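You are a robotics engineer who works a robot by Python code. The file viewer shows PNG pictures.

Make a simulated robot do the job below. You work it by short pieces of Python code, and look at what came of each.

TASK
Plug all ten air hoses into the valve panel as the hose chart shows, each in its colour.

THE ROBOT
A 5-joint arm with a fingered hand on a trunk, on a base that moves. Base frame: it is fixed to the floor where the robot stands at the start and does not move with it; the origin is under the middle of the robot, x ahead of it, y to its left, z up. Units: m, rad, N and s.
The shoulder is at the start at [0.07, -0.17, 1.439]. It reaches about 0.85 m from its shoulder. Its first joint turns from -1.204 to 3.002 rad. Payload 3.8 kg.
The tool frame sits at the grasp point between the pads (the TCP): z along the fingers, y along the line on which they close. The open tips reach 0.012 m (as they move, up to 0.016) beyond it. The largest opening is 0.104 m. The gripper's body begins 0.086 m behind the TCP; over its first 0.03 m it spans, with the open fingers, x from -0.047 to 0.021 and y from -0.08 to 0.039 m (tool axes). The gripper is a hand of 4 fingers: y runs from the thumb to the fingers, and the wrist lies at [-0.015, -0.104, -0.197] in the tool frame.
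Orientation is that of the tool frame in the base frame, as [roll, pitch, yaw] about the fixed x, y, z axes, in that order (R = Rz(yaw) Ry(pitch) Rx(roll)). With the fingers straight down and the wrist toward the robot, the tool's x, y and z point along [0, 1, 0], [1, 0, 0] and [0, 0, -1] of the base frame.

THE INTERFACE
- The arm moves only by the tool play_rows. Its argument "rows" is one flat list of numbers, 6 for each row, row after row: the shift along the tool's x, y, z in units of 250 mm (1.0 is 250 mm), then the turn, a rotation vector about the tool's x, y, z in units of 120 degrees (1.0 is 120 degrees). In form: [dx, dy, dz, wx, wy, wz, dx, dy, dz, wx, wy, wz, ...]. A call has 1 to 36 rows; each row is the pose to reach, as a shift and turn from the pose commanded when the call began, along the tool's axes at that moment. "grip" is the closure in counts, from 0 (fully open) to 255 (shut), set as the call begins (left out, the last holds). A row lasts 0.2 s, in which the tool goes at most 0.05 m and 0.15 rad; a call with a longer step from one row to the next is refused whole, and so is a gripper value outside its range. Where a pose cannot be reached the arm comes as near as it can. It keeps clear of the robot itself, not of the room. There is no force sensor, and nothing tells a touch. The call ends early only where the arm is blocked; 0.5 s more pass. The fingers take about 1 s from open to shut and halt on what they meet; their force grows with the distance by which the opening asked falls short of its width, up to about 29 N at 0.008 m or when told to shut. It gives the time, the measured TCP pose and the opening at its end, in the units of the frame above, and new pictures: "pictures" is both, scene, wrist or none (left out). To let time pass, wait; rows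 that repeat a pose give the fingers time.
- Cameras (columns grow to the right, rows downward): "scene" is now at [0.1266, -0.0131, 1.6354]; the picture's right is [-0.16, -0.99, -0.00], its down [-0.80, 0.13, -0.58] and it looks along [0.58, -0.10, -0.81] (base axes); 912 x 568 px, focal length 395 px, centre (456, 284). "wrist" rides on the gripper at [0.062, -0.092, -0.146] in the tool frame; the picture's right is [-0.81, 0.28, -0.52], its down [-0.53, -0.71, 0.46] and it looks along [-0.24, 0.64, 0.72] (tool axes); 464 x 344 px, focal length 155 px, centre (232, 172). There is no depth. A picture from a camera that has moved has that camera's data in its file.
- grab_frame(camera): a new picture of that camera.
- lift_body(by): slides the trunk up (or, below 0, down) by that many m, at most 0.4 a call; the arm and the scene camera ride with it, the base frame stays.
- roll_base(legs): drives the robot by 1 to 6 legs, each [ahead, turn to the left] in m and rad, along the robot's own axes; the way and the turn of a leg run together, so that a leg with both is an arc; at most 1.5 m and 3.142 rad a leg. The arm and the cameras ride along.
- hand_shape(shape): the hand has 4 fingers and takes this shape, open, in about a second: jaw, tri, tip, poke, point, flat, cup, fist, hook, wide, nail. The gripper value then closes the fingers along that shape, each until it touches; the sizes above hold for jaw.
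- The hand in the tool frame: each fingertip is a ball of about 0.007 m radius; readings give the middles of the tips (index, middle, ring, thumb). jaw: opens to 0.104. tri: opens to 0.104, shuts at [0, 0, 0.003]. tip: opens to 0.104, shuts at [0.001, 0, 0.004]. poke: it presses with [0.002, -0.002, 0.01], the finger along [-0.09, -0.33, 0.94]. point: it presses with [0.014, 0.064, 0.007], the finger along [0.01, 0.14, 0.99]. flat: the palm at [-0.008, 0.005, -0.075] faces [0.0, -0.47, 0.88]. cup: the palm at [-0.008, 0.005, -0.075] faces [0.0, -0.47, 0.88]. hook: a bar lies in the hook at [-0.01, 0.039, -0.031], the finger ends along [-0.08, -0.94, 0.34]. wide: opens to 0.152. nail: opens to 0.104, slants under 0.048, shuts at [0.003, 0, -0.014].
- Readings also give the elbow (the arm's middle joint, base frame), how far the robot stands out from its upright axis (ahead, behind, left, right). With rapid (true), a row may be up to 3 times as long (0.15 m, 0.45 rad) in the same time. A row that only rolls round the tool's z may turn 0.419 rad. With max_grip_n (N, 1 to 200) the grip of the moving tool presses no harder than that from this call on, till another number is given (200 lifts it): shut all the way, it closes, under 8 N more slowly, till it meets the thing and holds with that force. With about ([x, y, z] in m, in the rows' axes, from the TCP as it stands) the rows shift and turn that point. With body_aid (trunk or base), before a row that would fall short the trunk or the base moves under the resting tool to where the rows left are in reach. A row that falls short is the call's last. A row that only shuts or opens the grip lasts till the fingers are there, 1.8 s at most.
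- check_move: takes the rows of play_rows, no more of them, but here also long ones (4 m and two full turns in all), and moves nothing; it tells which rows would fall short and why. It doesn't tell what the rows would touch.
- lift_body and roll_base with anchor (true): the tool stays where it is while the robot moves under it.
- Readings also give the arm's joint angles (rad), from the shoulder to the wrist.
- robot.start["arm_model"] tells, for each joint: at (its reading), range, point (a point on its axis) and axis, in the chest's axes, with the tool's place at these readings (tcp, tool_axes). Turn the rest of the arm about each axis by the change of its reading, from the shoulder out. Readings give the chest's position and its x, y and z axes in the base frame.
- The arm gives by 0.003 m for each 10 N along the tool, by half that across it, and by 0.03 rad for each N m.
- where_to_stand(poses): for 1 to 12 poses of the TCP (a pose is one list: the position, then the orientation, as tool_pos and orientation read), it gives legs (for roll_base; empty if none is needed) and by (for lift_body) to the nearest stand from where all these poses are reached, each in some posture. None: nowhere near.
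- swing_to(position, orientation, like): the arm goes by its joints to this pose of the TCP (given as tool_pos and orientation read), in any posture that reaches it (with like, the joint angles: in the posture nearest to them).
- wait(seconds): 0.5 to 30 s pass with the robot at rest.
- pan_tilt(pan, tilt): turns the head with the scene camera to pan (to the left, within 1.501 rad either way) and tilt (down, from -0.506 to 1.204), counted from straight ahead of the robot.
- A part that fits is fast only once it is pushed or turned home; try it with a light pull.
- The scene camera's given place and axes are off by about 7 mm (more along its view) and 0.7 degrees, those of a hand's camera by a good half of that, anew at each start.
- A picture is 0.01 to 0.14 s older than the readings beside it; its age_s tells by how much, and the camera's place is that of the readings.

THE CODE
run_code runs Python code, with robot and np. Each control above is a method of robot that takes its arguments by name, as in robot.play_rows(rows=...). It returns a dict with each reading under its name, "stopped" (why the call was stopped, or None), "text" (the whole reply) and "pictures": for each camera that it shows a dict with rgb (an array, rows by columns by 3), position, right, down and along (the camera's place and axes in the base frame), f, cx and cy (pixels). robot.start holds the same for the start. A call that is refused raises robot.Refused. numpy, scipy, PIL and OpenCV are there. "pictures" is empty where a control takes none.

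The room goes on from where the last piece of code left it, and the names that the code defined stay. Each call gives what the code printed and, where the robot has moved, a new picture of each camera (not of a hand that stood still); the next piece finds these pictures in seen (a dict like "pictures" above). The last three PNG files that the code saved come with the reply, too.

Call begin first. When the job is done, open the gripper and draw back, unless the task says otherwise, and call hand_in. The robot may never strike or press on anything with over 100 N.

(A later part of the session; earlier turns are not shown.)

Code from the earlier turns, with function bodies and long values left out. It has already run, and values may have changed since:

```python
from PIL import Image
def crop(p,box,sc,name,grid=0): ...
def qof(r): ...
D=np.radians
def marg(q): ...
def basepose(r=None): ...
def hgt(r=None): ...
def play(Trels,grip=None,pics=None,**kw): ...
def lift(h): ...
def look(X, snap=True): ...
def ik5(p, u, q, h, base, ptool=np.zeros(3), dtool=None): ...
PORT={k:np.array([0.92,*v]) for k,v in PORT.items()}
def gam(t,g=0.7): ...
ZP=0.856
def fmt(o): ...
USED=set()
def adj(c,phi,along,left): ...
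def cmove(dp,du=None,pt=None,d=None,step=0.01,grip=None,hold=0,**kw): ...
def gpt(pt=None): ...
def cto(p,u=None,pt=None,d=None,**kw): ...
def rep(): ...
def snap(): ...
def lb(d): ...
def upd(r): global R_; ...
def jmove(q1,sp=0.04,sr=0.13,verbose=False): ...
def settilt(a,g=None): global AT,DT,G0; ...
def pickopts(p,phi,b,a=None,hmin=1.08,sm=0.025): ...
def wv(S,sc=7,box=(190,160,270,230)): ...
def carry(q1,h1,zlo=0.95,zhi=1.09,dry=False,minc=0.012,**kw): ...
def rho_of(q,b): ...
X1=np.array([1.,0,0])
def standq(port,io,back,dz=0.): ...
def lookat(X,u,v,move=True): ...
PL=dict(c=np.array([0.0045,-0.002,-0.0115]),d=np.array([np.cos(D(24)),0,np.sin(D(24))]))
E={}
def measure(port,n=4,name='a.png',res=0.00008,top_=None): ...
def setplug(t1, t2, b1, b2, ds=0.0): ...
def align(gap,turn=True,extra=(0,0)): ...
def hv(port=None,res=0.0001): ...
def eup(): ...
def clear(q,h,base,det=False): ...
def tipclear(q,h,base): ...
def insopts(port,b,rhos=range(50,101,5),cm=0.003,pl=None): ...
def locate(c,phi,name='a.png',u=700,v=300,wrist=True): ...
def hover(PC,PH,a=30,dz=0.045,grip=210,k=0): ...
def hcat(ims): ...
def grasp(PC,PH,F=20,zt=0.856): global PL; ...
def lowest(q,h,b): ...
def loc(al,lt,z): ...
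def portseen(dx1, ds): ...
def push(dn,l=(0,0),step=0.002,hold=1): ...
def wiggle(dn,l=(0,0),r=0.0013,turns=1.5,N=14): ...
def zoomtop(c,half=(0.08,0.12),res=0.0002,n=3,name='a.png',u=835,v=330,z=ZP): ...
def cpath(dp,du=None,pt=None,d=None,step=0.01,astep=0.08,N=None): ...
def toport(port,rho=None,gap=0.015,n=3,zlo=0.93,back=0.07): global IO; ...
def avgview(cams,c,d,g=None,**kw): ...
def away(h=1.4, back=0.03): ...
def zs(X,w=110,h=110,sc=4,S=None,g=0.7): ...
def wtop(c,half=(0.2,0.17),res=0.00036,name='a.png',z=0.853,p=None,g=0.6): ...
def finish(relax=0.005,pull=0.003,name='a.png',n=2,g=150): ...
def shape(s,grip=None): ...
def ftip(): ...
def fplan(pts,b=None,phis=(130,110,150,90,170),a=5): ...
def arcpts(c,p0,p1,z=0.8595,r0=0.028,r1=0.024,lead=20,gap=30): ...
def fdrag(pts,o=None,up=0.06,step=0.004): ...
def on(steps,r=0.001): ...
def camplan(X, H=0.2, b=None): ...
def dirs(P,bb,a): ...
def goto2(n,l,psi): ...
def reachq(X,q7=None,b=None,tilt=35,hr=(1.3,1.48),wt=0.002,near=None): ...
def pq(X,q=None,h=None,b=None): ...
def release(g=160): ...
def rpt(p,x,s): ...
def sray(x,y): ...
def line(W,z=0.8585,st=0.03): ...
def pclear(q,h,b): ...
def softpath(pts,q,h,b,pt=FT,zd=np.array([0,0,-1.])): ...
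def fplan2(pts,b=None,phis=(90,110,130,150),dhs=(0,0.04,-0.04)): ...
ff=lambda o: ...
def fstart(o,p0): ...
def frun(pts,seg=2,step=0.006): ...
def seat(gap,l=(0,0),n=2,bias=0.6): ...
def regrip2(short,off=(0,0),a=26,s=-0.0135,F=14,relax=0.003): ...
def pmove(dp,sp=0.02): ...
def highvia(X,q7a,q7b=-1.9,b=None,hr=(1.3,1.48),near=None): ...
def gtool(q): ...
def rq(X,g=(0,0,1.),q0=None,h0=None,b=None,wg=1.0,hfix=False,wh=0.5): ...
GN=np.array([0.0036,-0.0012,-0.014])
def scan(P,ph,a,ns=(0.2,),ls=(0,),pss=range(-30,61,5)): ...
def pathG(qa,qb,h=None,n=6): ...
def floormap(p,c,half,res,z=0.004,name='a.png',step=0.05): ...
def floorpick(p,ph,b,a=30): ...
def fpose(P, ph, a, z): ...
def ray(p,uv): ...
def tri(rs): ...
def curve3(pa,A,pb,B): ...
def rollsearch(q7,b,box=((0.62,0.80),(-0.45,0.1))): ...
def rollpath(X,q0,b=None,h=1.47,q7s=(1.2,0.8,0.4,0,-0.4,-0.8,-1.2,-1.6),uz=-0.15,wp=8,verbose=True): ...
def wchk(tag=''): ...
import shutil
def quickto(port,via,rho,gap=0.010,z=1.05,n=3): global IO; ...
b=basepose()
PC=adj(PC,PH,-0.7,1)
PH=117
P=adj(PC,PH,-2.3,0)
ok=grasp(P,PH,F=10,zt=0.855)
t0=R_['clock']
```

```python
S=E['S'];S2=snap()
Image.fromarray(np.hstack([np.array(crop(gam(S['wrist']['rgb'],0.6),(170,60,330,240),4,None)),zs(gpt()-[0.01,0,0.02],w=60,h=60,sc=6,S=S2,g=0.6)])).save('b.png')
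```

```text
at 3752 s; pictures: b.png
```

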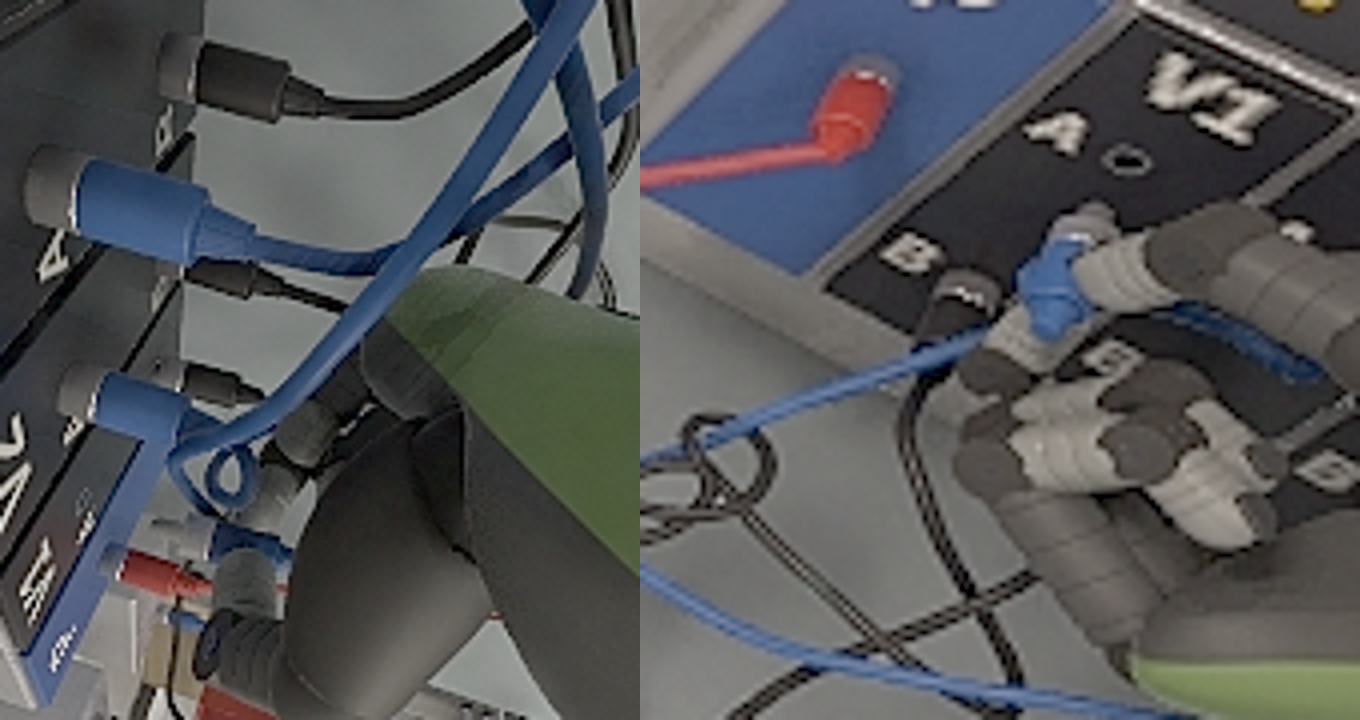

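```python
cmove(-0.035*X1+[0,0,0.0],step=0.01);wchk('back');lift(1.47);wchk('up')
q0=qof(R_);q,h=rq((0.76,-0.2,1.24),g=(-0.55,0.8,0.2),q0=q0,h0=hgt(),wg=1.0,hfix=True)
print(pathG(q0,q),min(clear(q0+(q-q0)*t,h,basepose()) for t in np.linspace(0,1,8)))
look(gpt());S=snap()
Image.fromarray(np.hstack([np.array(crop(gam(S['wrist']['rgb'],0.6),(170,60,330,240),4,None)),zs(gpt()-[0.0,0,0.05],w=90,h=90,sc=4,S=S,g=0.6)])).save('b.png')
```

```text
back w 0.0069 [ 0.834 -0.033  0.996] [ 0.0042  0.0102 -0.0144  0.0019 -0.0122 -0.0152]
up w 0.0069 [ 0.834 -0.034  1.205] [ 0.0042  0.0102 -0.0144  0.0019 -0.0122 -0.0152]
rq [-0.88  1.63  0.95  1.61 -2.86] h 1.47 [ 0.761 -0.2    1.24 ] g [-0.44  0.89 -0.1 ] s 0.097 m 0.14 phi 61
[[ 0.834 -0.034  1.206]
 [ 0.823 -0.067  1.198]
 [ 0.809 -0.102  1.197]
 [ 0.793 -0.136  1.204]
 [ 0.777 -0.169  1.218]
 [ 0.761 -0.2    1.24 ]] 0.10206383679434557
at 3758 s; pictures: scene, wrist, b.png
```

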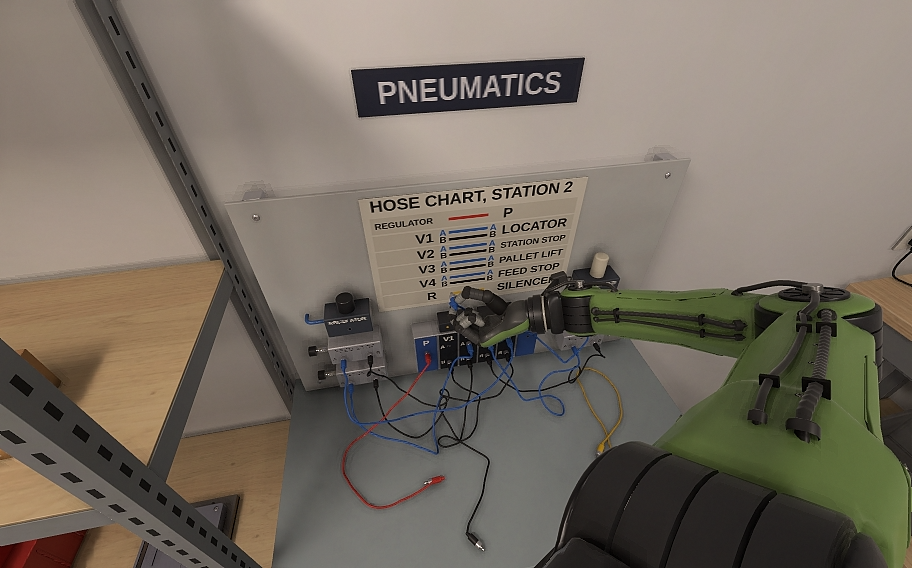

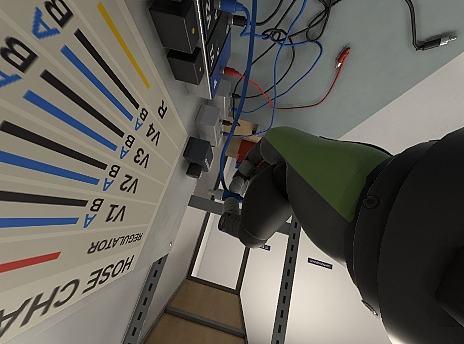

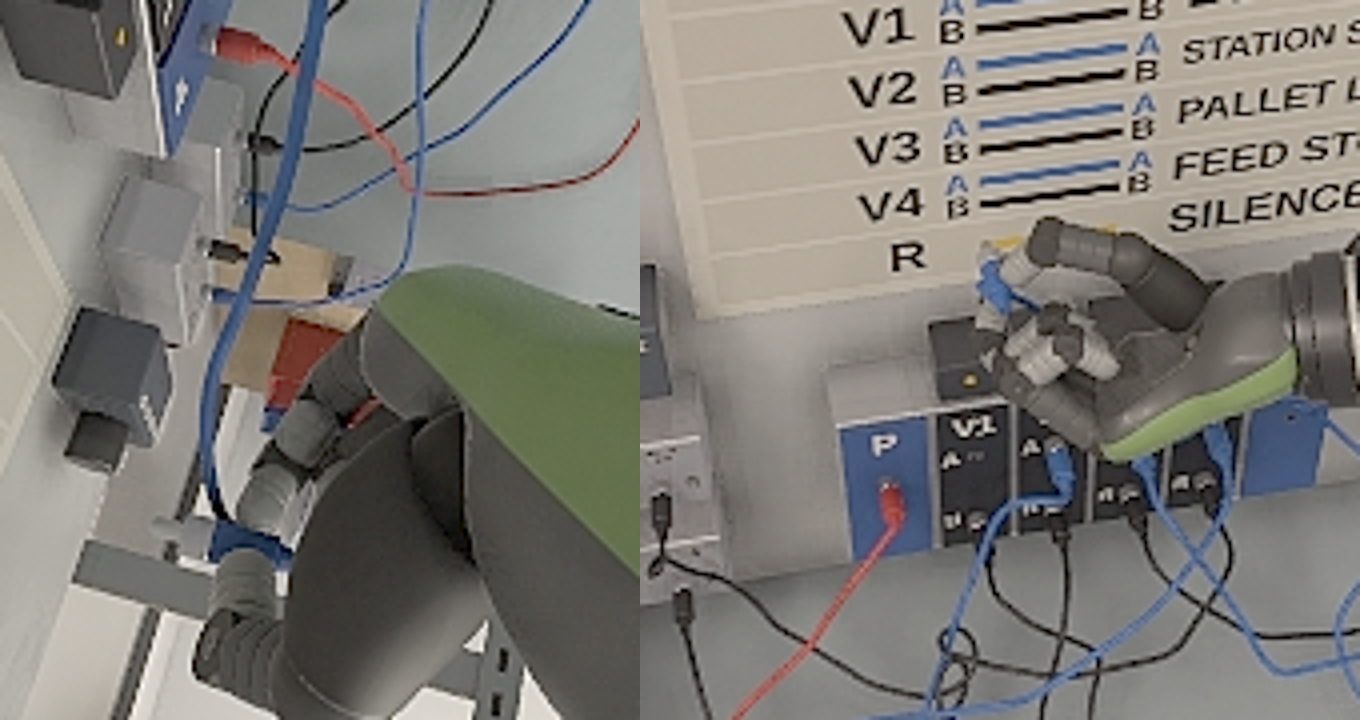

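```python
q0=qof(R_);q,h=rq((0.74,-0.26,1.12),g=(-0.5,0.55,0.65),q0=np.array([-1.05,1.8,1.5,0.2,-2.7]),h0=hgt(),wg=2.0,hfix=True)
print(pathG(q0,q),min(min(clear(q0+(q-q0)*t,h,basepose()),tipclear(q0+(q-q0)*t,h,basepose())) for t in np.linspace(0,1,8)))
assert jmove(q,sp=0.03,sr=0.12);wchk('there');lookat(gpt(),700,250);S=snap()
Image.fromarray(np.hstack([np.array(crop(gam(S['wrist']['rgb'],0.6),(170,60,330,240),4,None)),zs(gpt()-[0.0,0,0.05],w=90,h=90,sc=4,S=S,g=0.6)])).save('b.png')
```

```text
rq [-1.02  1.49  1.    1.17 -2.87] h 1.47 [ 0.747 -0.26   1.116] g [-0.36  0.92  0.16] s 0.103 m 0.13 phi 45
[[ 0.834 -0.033  1.206]
 [ 0.823 -0.078  1.173]
 [ 0.808 -0.123  1.147]
 [ 0.79  -0.17   1.129]
 [ 0.769 -0.216  1.118]
 [ 0.747 -0.26   1.116]] 0.10246007662920864
there w 0.0069 [ 0.748 -0.262  1.115] [ 0.0042  0.0102 -0.0144  0.0019 -0.0122 -0.0152]
at 3762 s; pictures: scene, wrist, b.png
```

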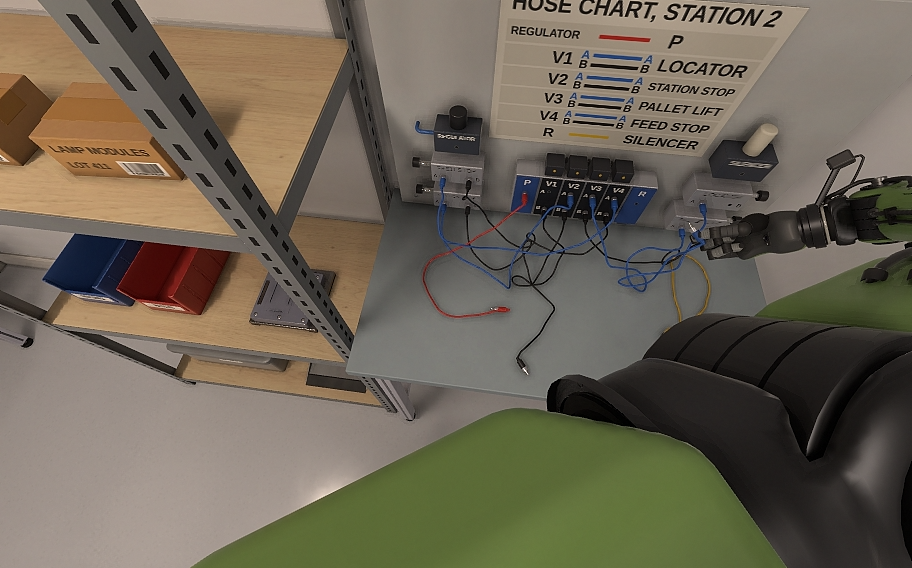

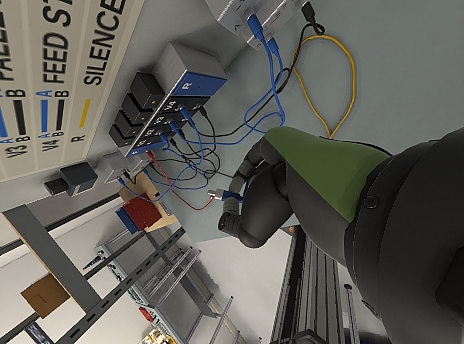

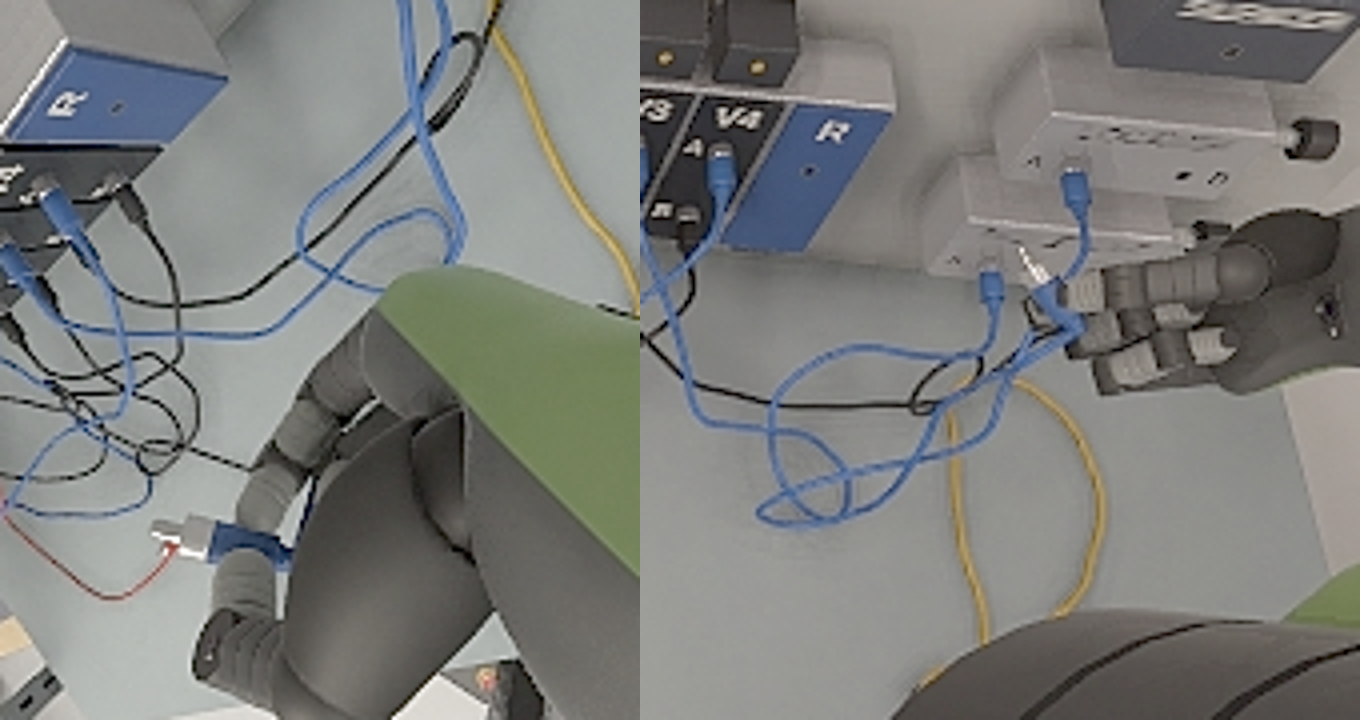

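```python
b=basepose();IO=insopts('V1A',b,rhos=[80])[0];qs=standq('V1A',IO,0.05,0.0);print(qs,IO['h'])
q0=qof(R_);W=[];hh=1.40
lift(1.45);q=q0
for X,u in [((0.81,-0.25,1.09),(0.9,0.4,0.2)),((0.83,-0.15,1.09),(0.95,0.25,0.15))]:
    u=np.array(u)/np.linalg.norm(u);q,e=ik5(np.array(X),u,q,hgt(),b,PL['c'],PL['d']);print(np.round(q,2),e,marg(q),clear(q,hgt(),b,True),tipclear(q,hgt(),b));W.append(q)
print(pathG(W[-1],qs),[round(clear(W[-1]+(qs-W[-1])*t,1.37,b),3) for t in np.linspace(0,1,6)])
```

```text
[-0.6221  1.5953  1.6384  0.4433 -1.8365] 1.2570834543427318
[-0.96  1.52  1.06  0.91 -2.61] 2.0654535054291125e-07 0.19580363182136062 (0.0932, 'plug', 6) 0.07916129489744199
[-0.89  1.57  1.38  0.58 -2.37] 7.04688831771984e-10 0.2632809057035619 (0.101, 'valve', 6) 0.06200441325615306
[[ 0.829 -0.154  1.089]
 [ 0.839 -0.128  1.107]
 [ 0.848 -0.103  1.126]
 [ 0.855 -0.08   1.146]
 [ 0.86  -0.057  1.167]
 [ 0.863 -0.035  1.19 ]] [0.075, 0.059, 0.053, 0.061, 0.07, 0.08]
at 3765 s; pictures: scene, wrist
```

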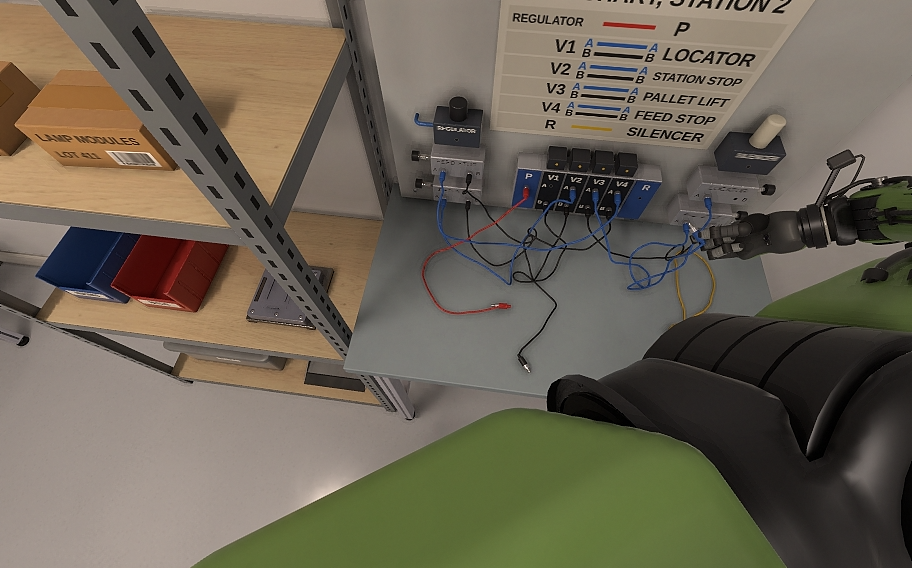

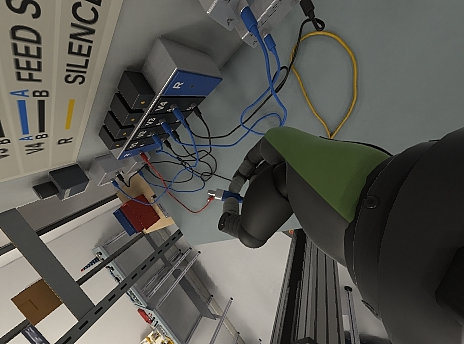

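```python
for q in W: assert jmove(q,sp=0.03,sr=0.12)
wchk('along');i0=wv(snap(),4,(170,110,300,240))
assert carry(qs,IO['h']+0.04,zlo=1.035,zhi=1.14,sp=0.03,sr=0.12,minc=0.008);wchk('over');i1=wv(snap(),4,(170,110,300,240))
lb(PORT['V1A'][2]-gpt(PL['c'])[2]);cto(PORT['V1A']-[0.0275+0.016,0,0],X1,PL['c'],PL['d'],step=0.008);measure('V1A',3)
Image.fromarray(np.hstack([i0,i1,zs(gpt()-[0.01,0,0.02],w=65,h=65,sc=4,g=0.6)])).save('b.png');print('held',R_['clock']-t0,'rho %.0f'%rho_of(qof(R_),basepose()))
```

```text
along w 0.0069 [ 0.831 -0.15   1.089] [ 0.0042  0.0102 -0.0144  0.0019 -0.0122 -0.0152]
over w 0.0069 [ 0.863 -0.036  1.036] [ 0.0042  0.0102 -0.0144  0.0019 -0.0122 -0.0152]
tip gap 18.7 mm; port at x1 0.3 x2 0.3; dir [ 1.     -0.0032 -0.0021] e [-0.4558 -0.8901] [-0.9427  0.3337] reg shift [-1.1  0.6  0.2] w 0.0069
held 47.40000000000009 rho 94
at 3777 s; pictures: scene, wrist, a.png, b.png
```

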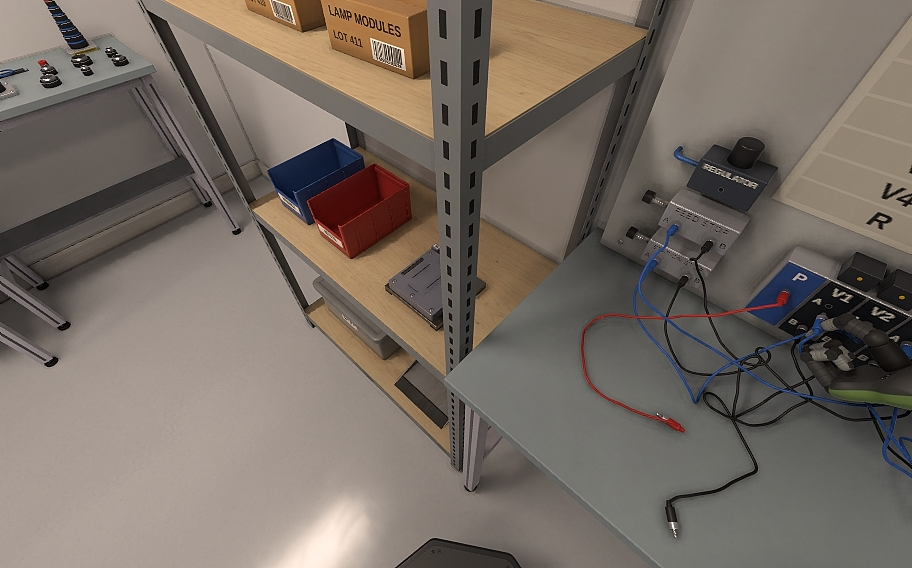

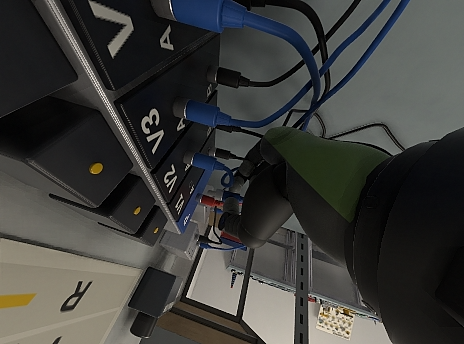

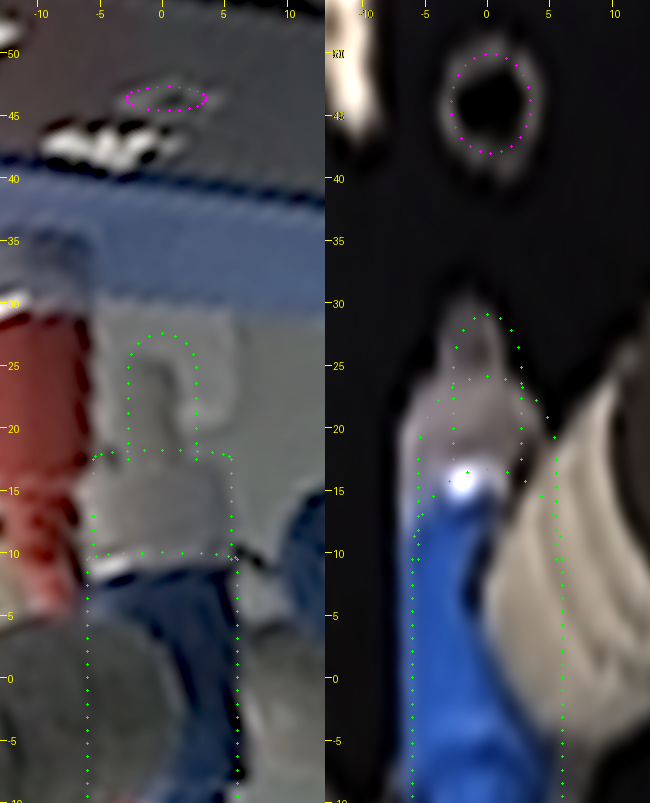

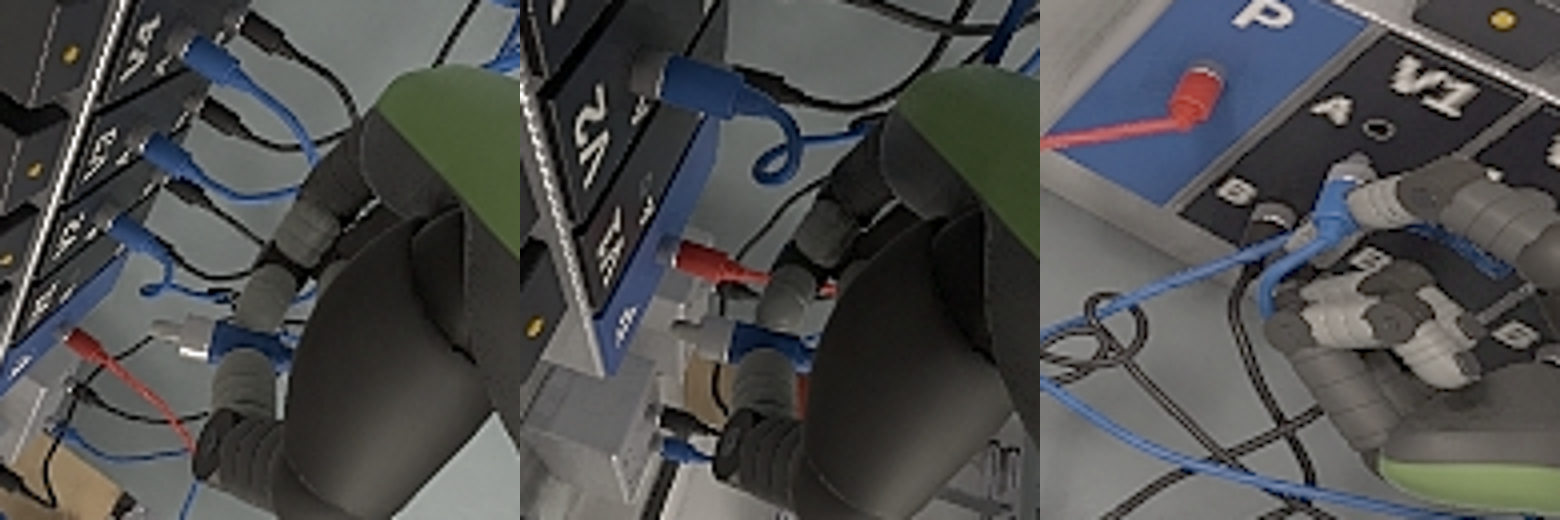

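```python
setplug(-1.1,-1.4,-0.3,-1.2,ds=-1.2);portseen(0.4,0);align(0.004);play([np.eye(4)],grip=255,max_grip_n=14);measure('V1A',2);print(clear(qof(R_),hgt(),basepose(),True),'rho %.0f'%rho_of(qof(R_),basepose()));Image.fromarray(wv(snap(),6,(190,140,270,230))).save('b.png')
```

```text
plug in hand [ 0.0021 -0.002  -0.0105] a 25.4 b -1.8
move [15.9 -2.2 -1. ]
tip gap 2.3 mm; port at x1 -1.8 x2 -0.6; dir [ 1.      0.0042 -0.0083] e [-0.5528 -0.8333] [-0.9378  0.347 ] reg shift [ 0.1  0.2 -0.9] w 0.0057
(0.0201, 'plug', 6) rho 87
at 3781 s; pictures: scene, wrist, a.png, b.png
```

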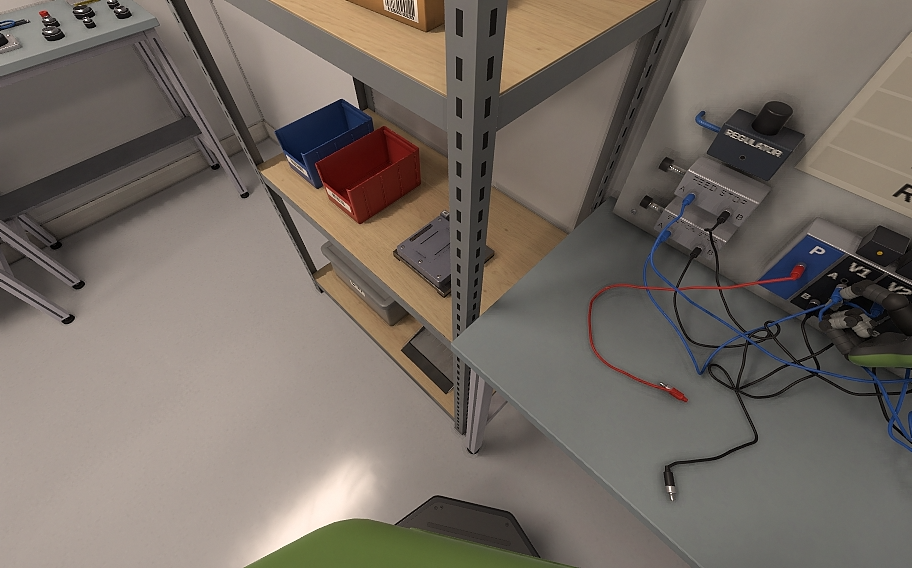

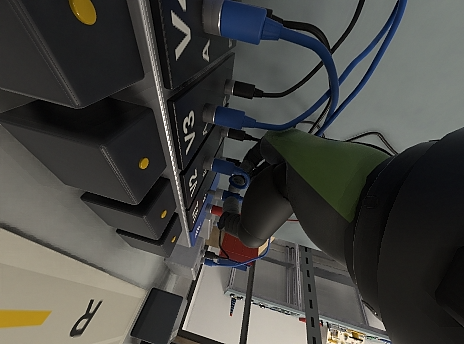

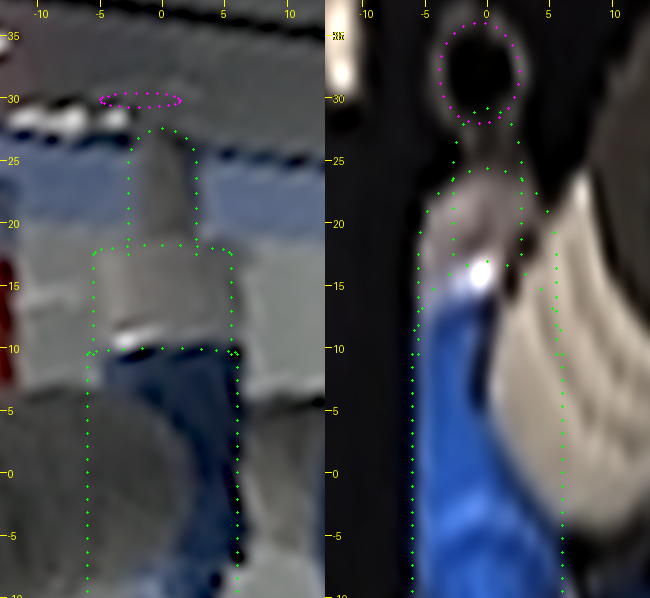

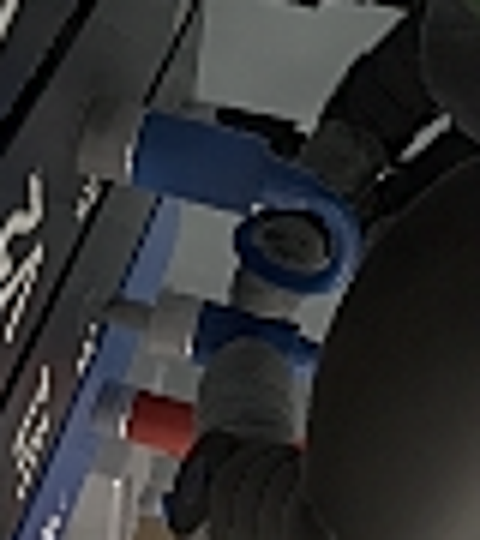

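```python
seat(0.0028,(-1.1,-0.8),3);Image.fromarray(wv(snap(),6,(190,140,270,230))).save('b.png')
```

```text
push 3.3 -> tip [ 1.  -2.2  0.4] w 0.0065
wiggle 3.5 -> tip [ 3.9 -0.8 -0.7] w 0.0052
wiggle 3.0 -> tip [ 5.4 -0.8  0.9] w 0.0049
wiggle 3.0 -> tip [ 6.4 -1.   0.2] w 0.0048
(0.0123, 'plug', 6) rho 82
at 3795 s; pictures: scene, wrist, a.png, b.png
```

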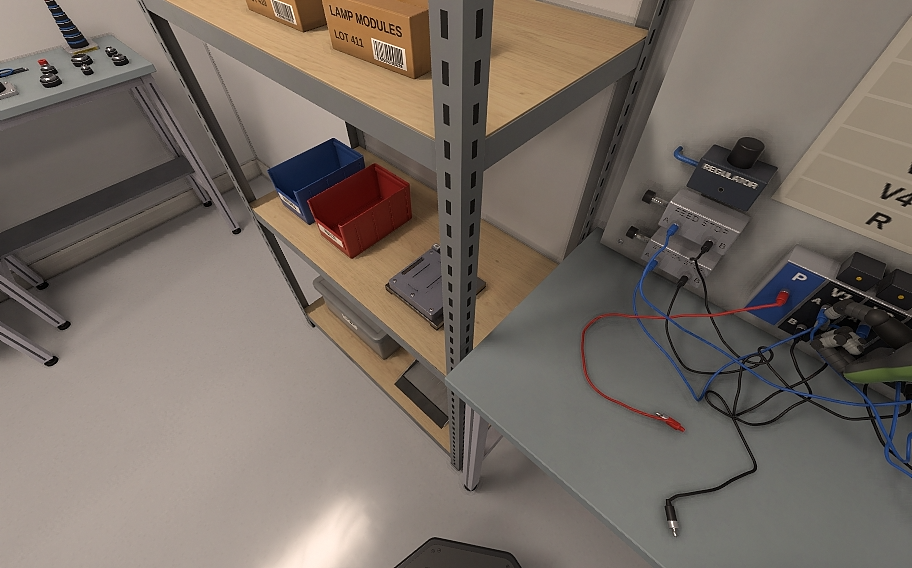

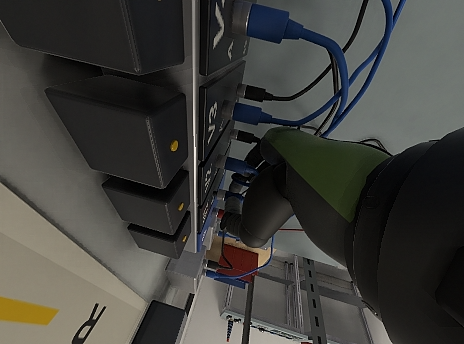

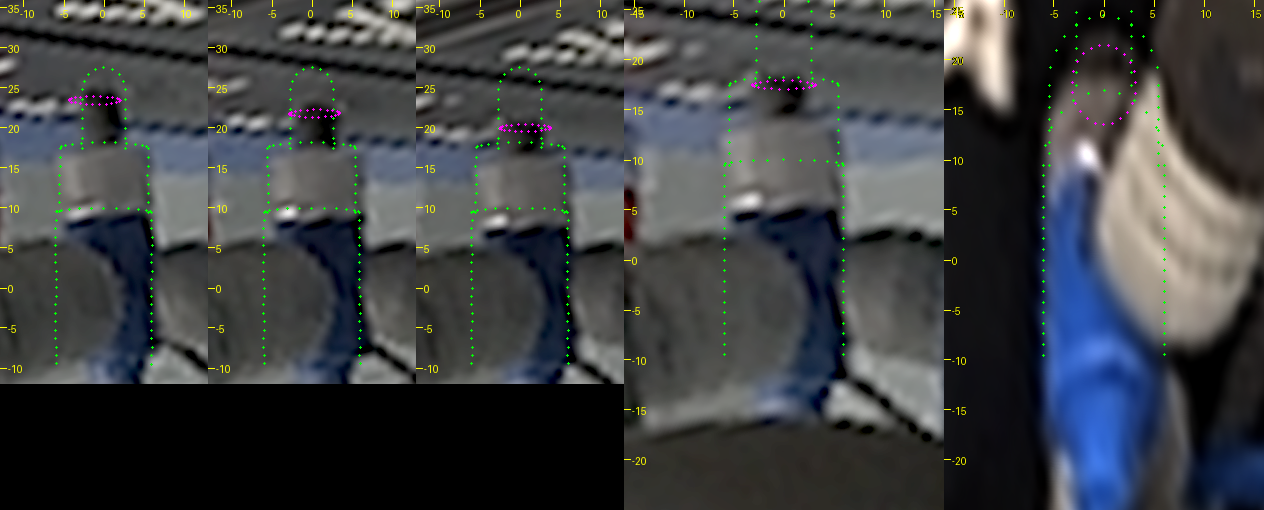

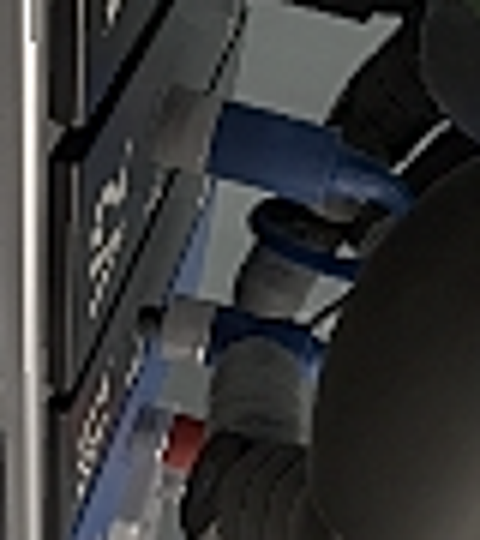

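```python
play([np.eye(4)],grip=255,max_grip_n=20);on([(3,(-0.4,0)),(3,(0,0)),(2.5,(0,0))]);Image.fromarray(wv(snap(),6,(190,140,270,230))).save('b.png')
```

```text
wiggle 3.0 -> tip [ 8.6 -0.5  0.6] w 0.0047
wiggle 3.0 -> tip [11.3 -0.1 -0.9] w 0.0048
wiggle 2.5 -> tip [12.8  0.2  0.5] w 0.0048
(0.008, 'plug', 6) rho 80
at 3808 s; pictures: scene, wrist, a.png, b.png
```

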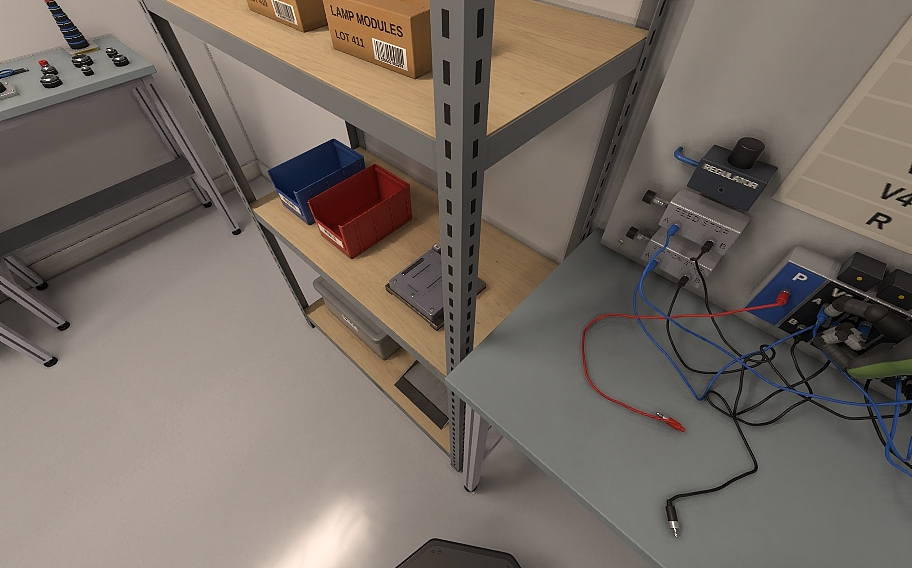

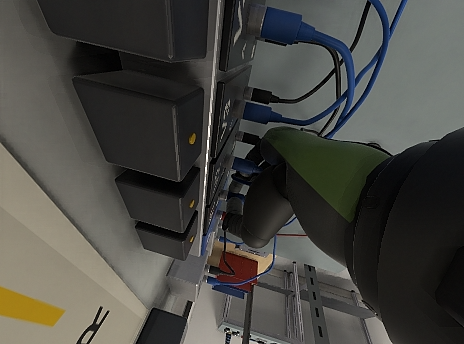

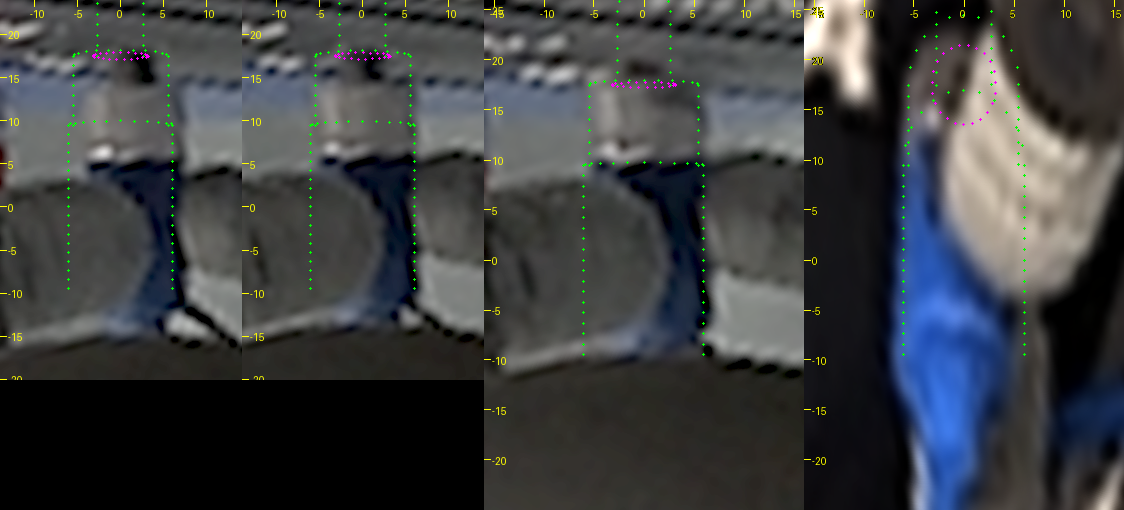

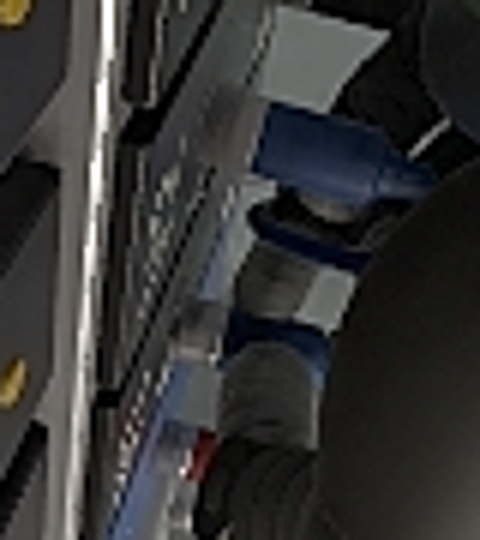

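```python
on([(3,(0,0.8)),(2.5,(0,0))]);Image.fromarray(wv(snap(),6,(190,140,270,230))).save('b.png')
```

```text
wiggle 3.0 -> tip [15.9 -0.2  0.7] w 0.0049
wiggle 2.5 -> tip [16.3 -0.2  0.7] w 0.0052
(0.0048, 'plug', 6) rho 78
at 3817 s; pictures: scene, wrist, a.png, b.png
```

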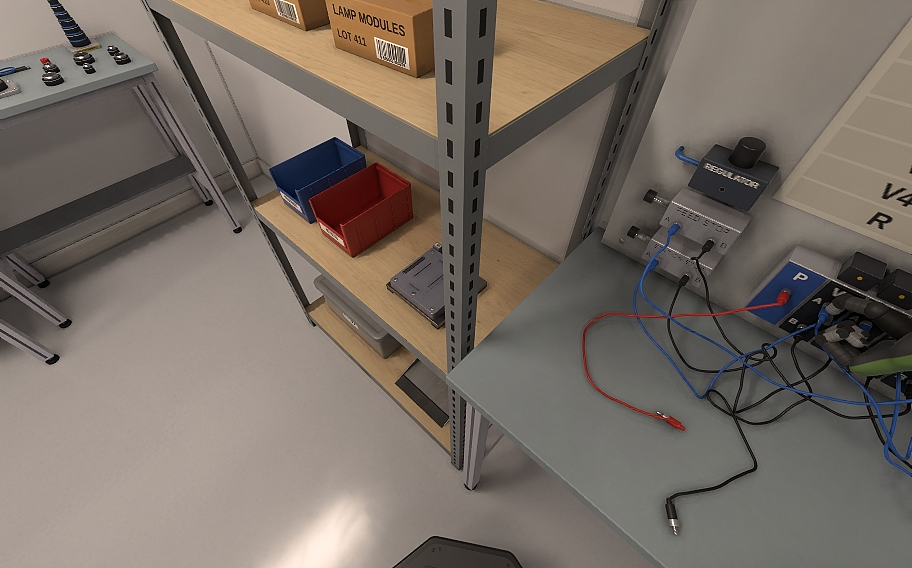

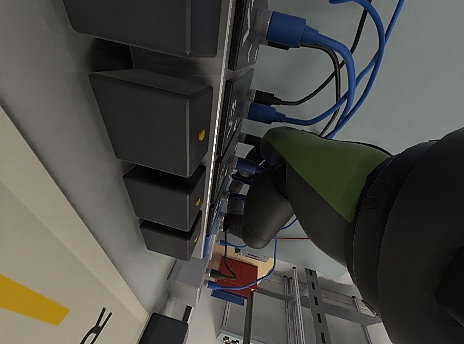

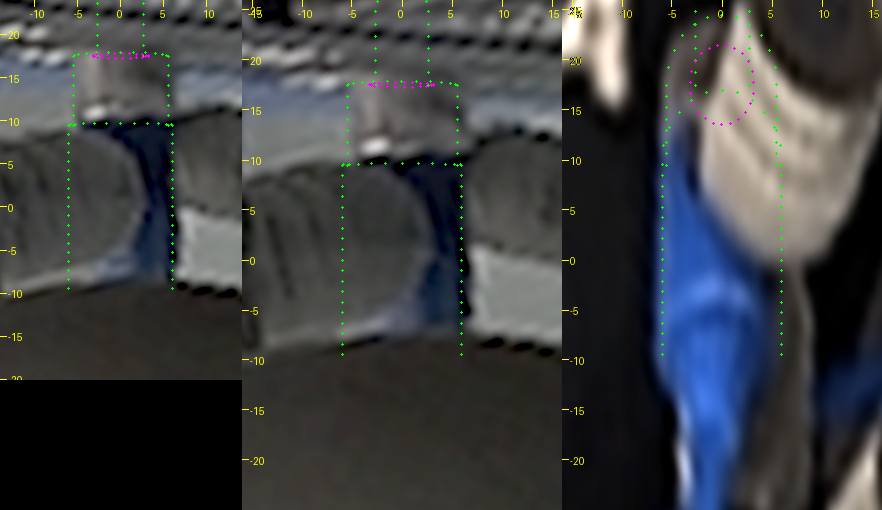

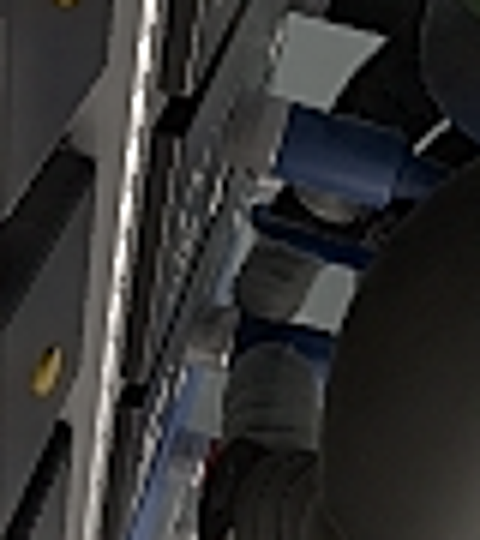

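```python
push(-0.005);play([np.eye(4)]*2,grip=255,max_grip_n=12);push(-0.003);push(-0.001);i0=hv();push(0.002)
play([np.eye(4)],grip=200);cmove(-0.004*X1+0.001*eup(),step=0.005);play([np.eye(4)],grip=190);print(eup())
S=snap();hcat([i0,wv(S,5,(190,140,280,230)),zs(gpt()-[0.01,0,0.02],w=60,h=60,sc=4,g=0.6,S=S)]).save('a.png')
```

```text
push -5.0 -> tip [16.  -0.7  0.6] w 0.0045
push -3.0 -> tip [16.  -1.4  0.8] w 0.0035
push -1.0 -> tip [15.7 -1.3  1.1] w 0.0034
push 2.0 -> tip [15.7 -1.3  1.3] w 0.0034
[ 0.     -0.9908  0.1354]
at 3824 s; pictures: scene, wrist, a.png
```

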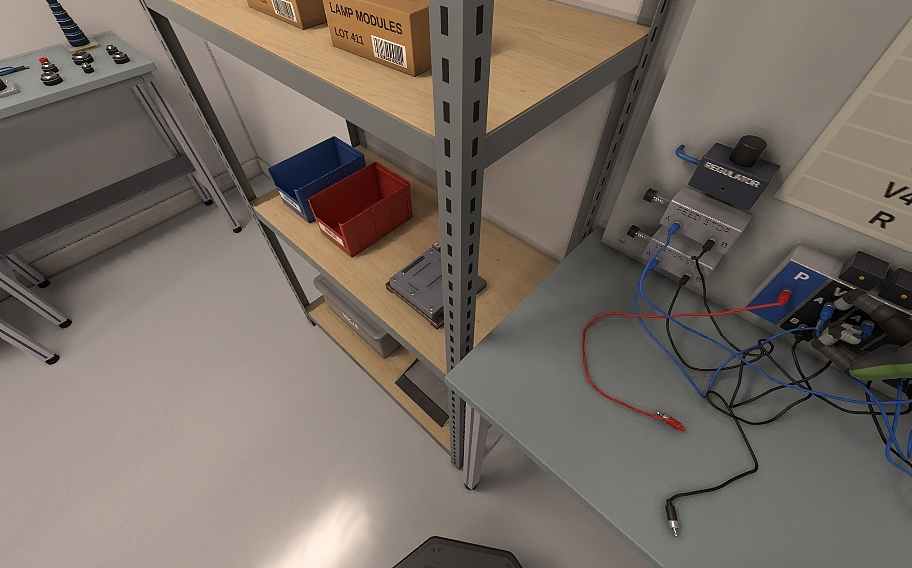

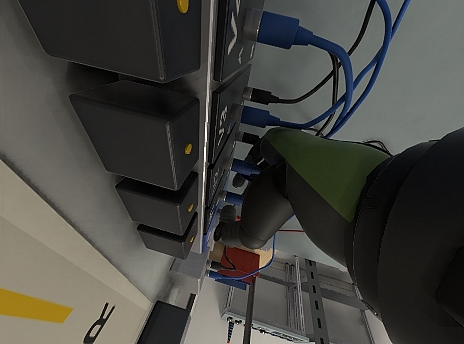

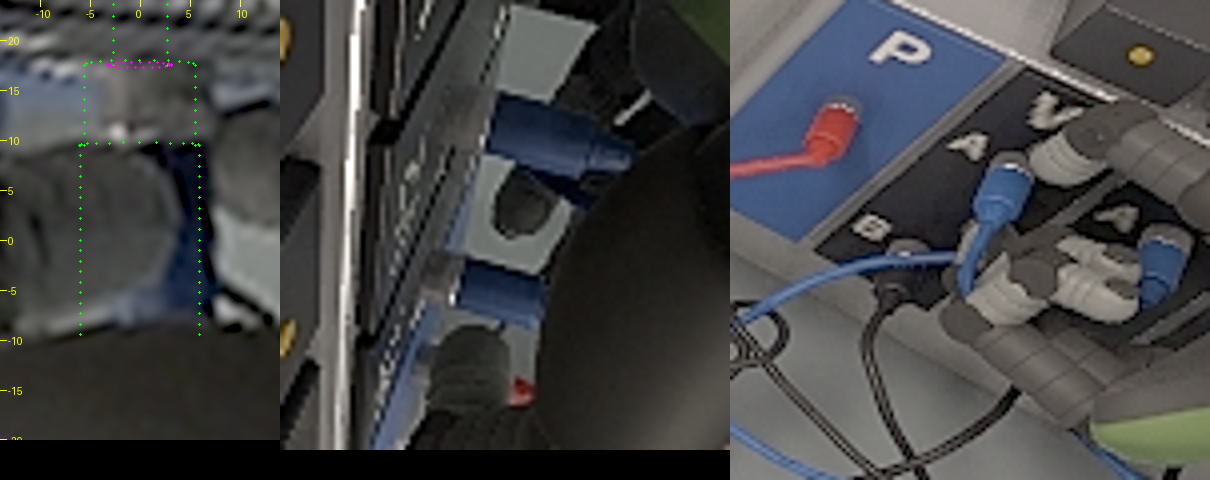

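```python
USED.add('V1A');ims=[]
for dp in ([-0.012,-0.004,0.002],[-0.012,-0.006,0.004]):
    cmove(np.array(dp),step=0.004);S=snap();ims.append(np.vstack([wv(S,4,(180,130,300,230)),zs(PORT['V1A']-[0.04,0.01,0.02],w=60,h=50,sc=4,g=0.6,S=S)]));print(clear(qof(R_),hgt(),basepose(),True),'rho %.0f'%rho_of(qof(R_),basepose()))
Image.fromarray(np.hstack(ims)).save('a.png')
```

```text
(0.0157, 'plug', 6) rho 89
(0.0275, 'plug', 6) rho 99
at 3826 s; pictures: scene, wrist, a.png
```

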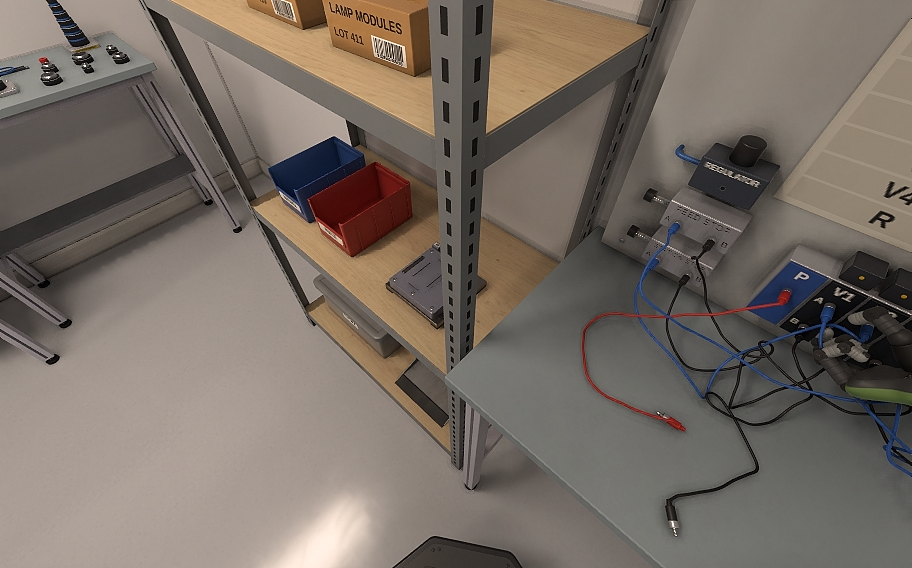

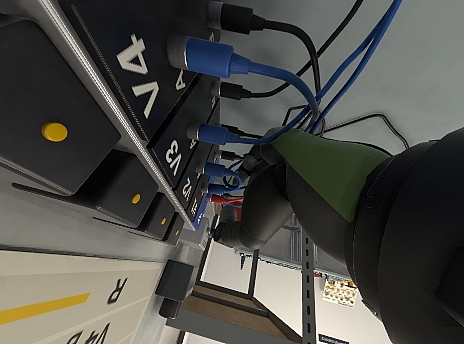

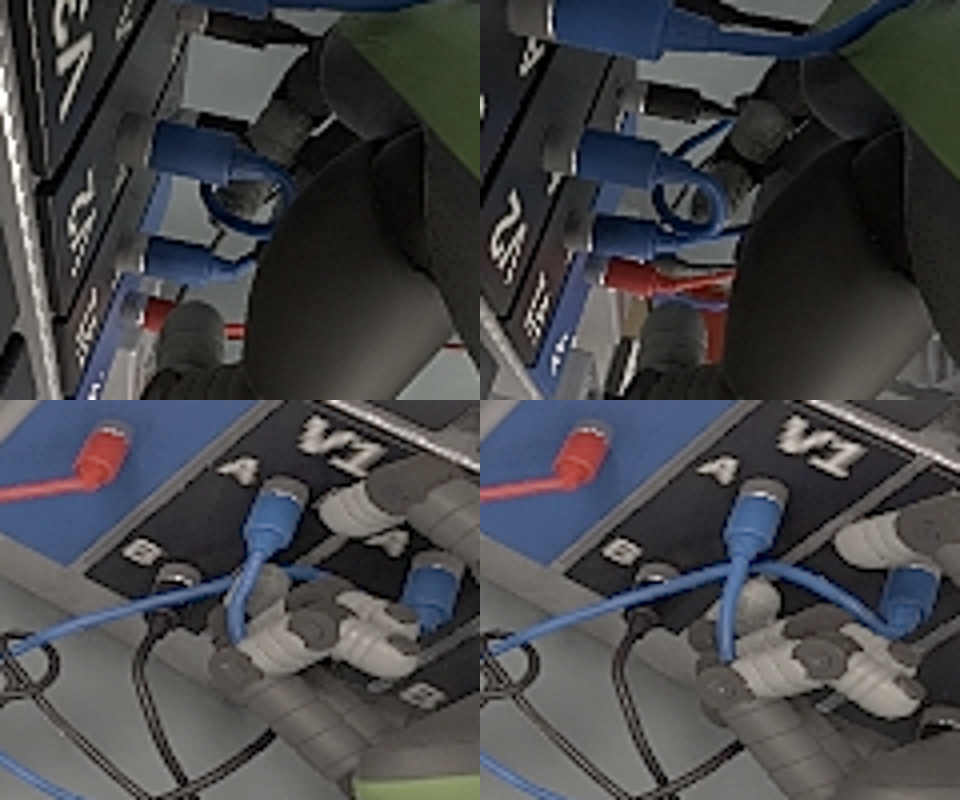

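```python
ims=[]
pmove([-0.004,-0.012,0.008],sp=0.006)
for k in range(2):
    S=snap();ims.append(np.vstack([wv(S,4,(180,130,300,230)),zs(PORT['V1A']-[0.04,0.01,0.01],w=60,h=50,sc=4,g=0.6,S=S)]));print(clear(qof(R_),hgt(),basepose(),True),clear(qof(R_),hgt()+0.025,basepose(),True),'rho %.0f'%rho_of(qof(R_),basepose()))
    if k==0: lb(0.02)
Image.fromarray(np.hstack(ims)).save('a.png')
```

```text
(0.0284, 'plug', 7) (0.0316, 'plug', 6) rho 102
(0.0293, 'plug', 6) (0.0393, 'plug', 6) rho 102
at 3828 s; pictures: scene, wrist, a.png
```

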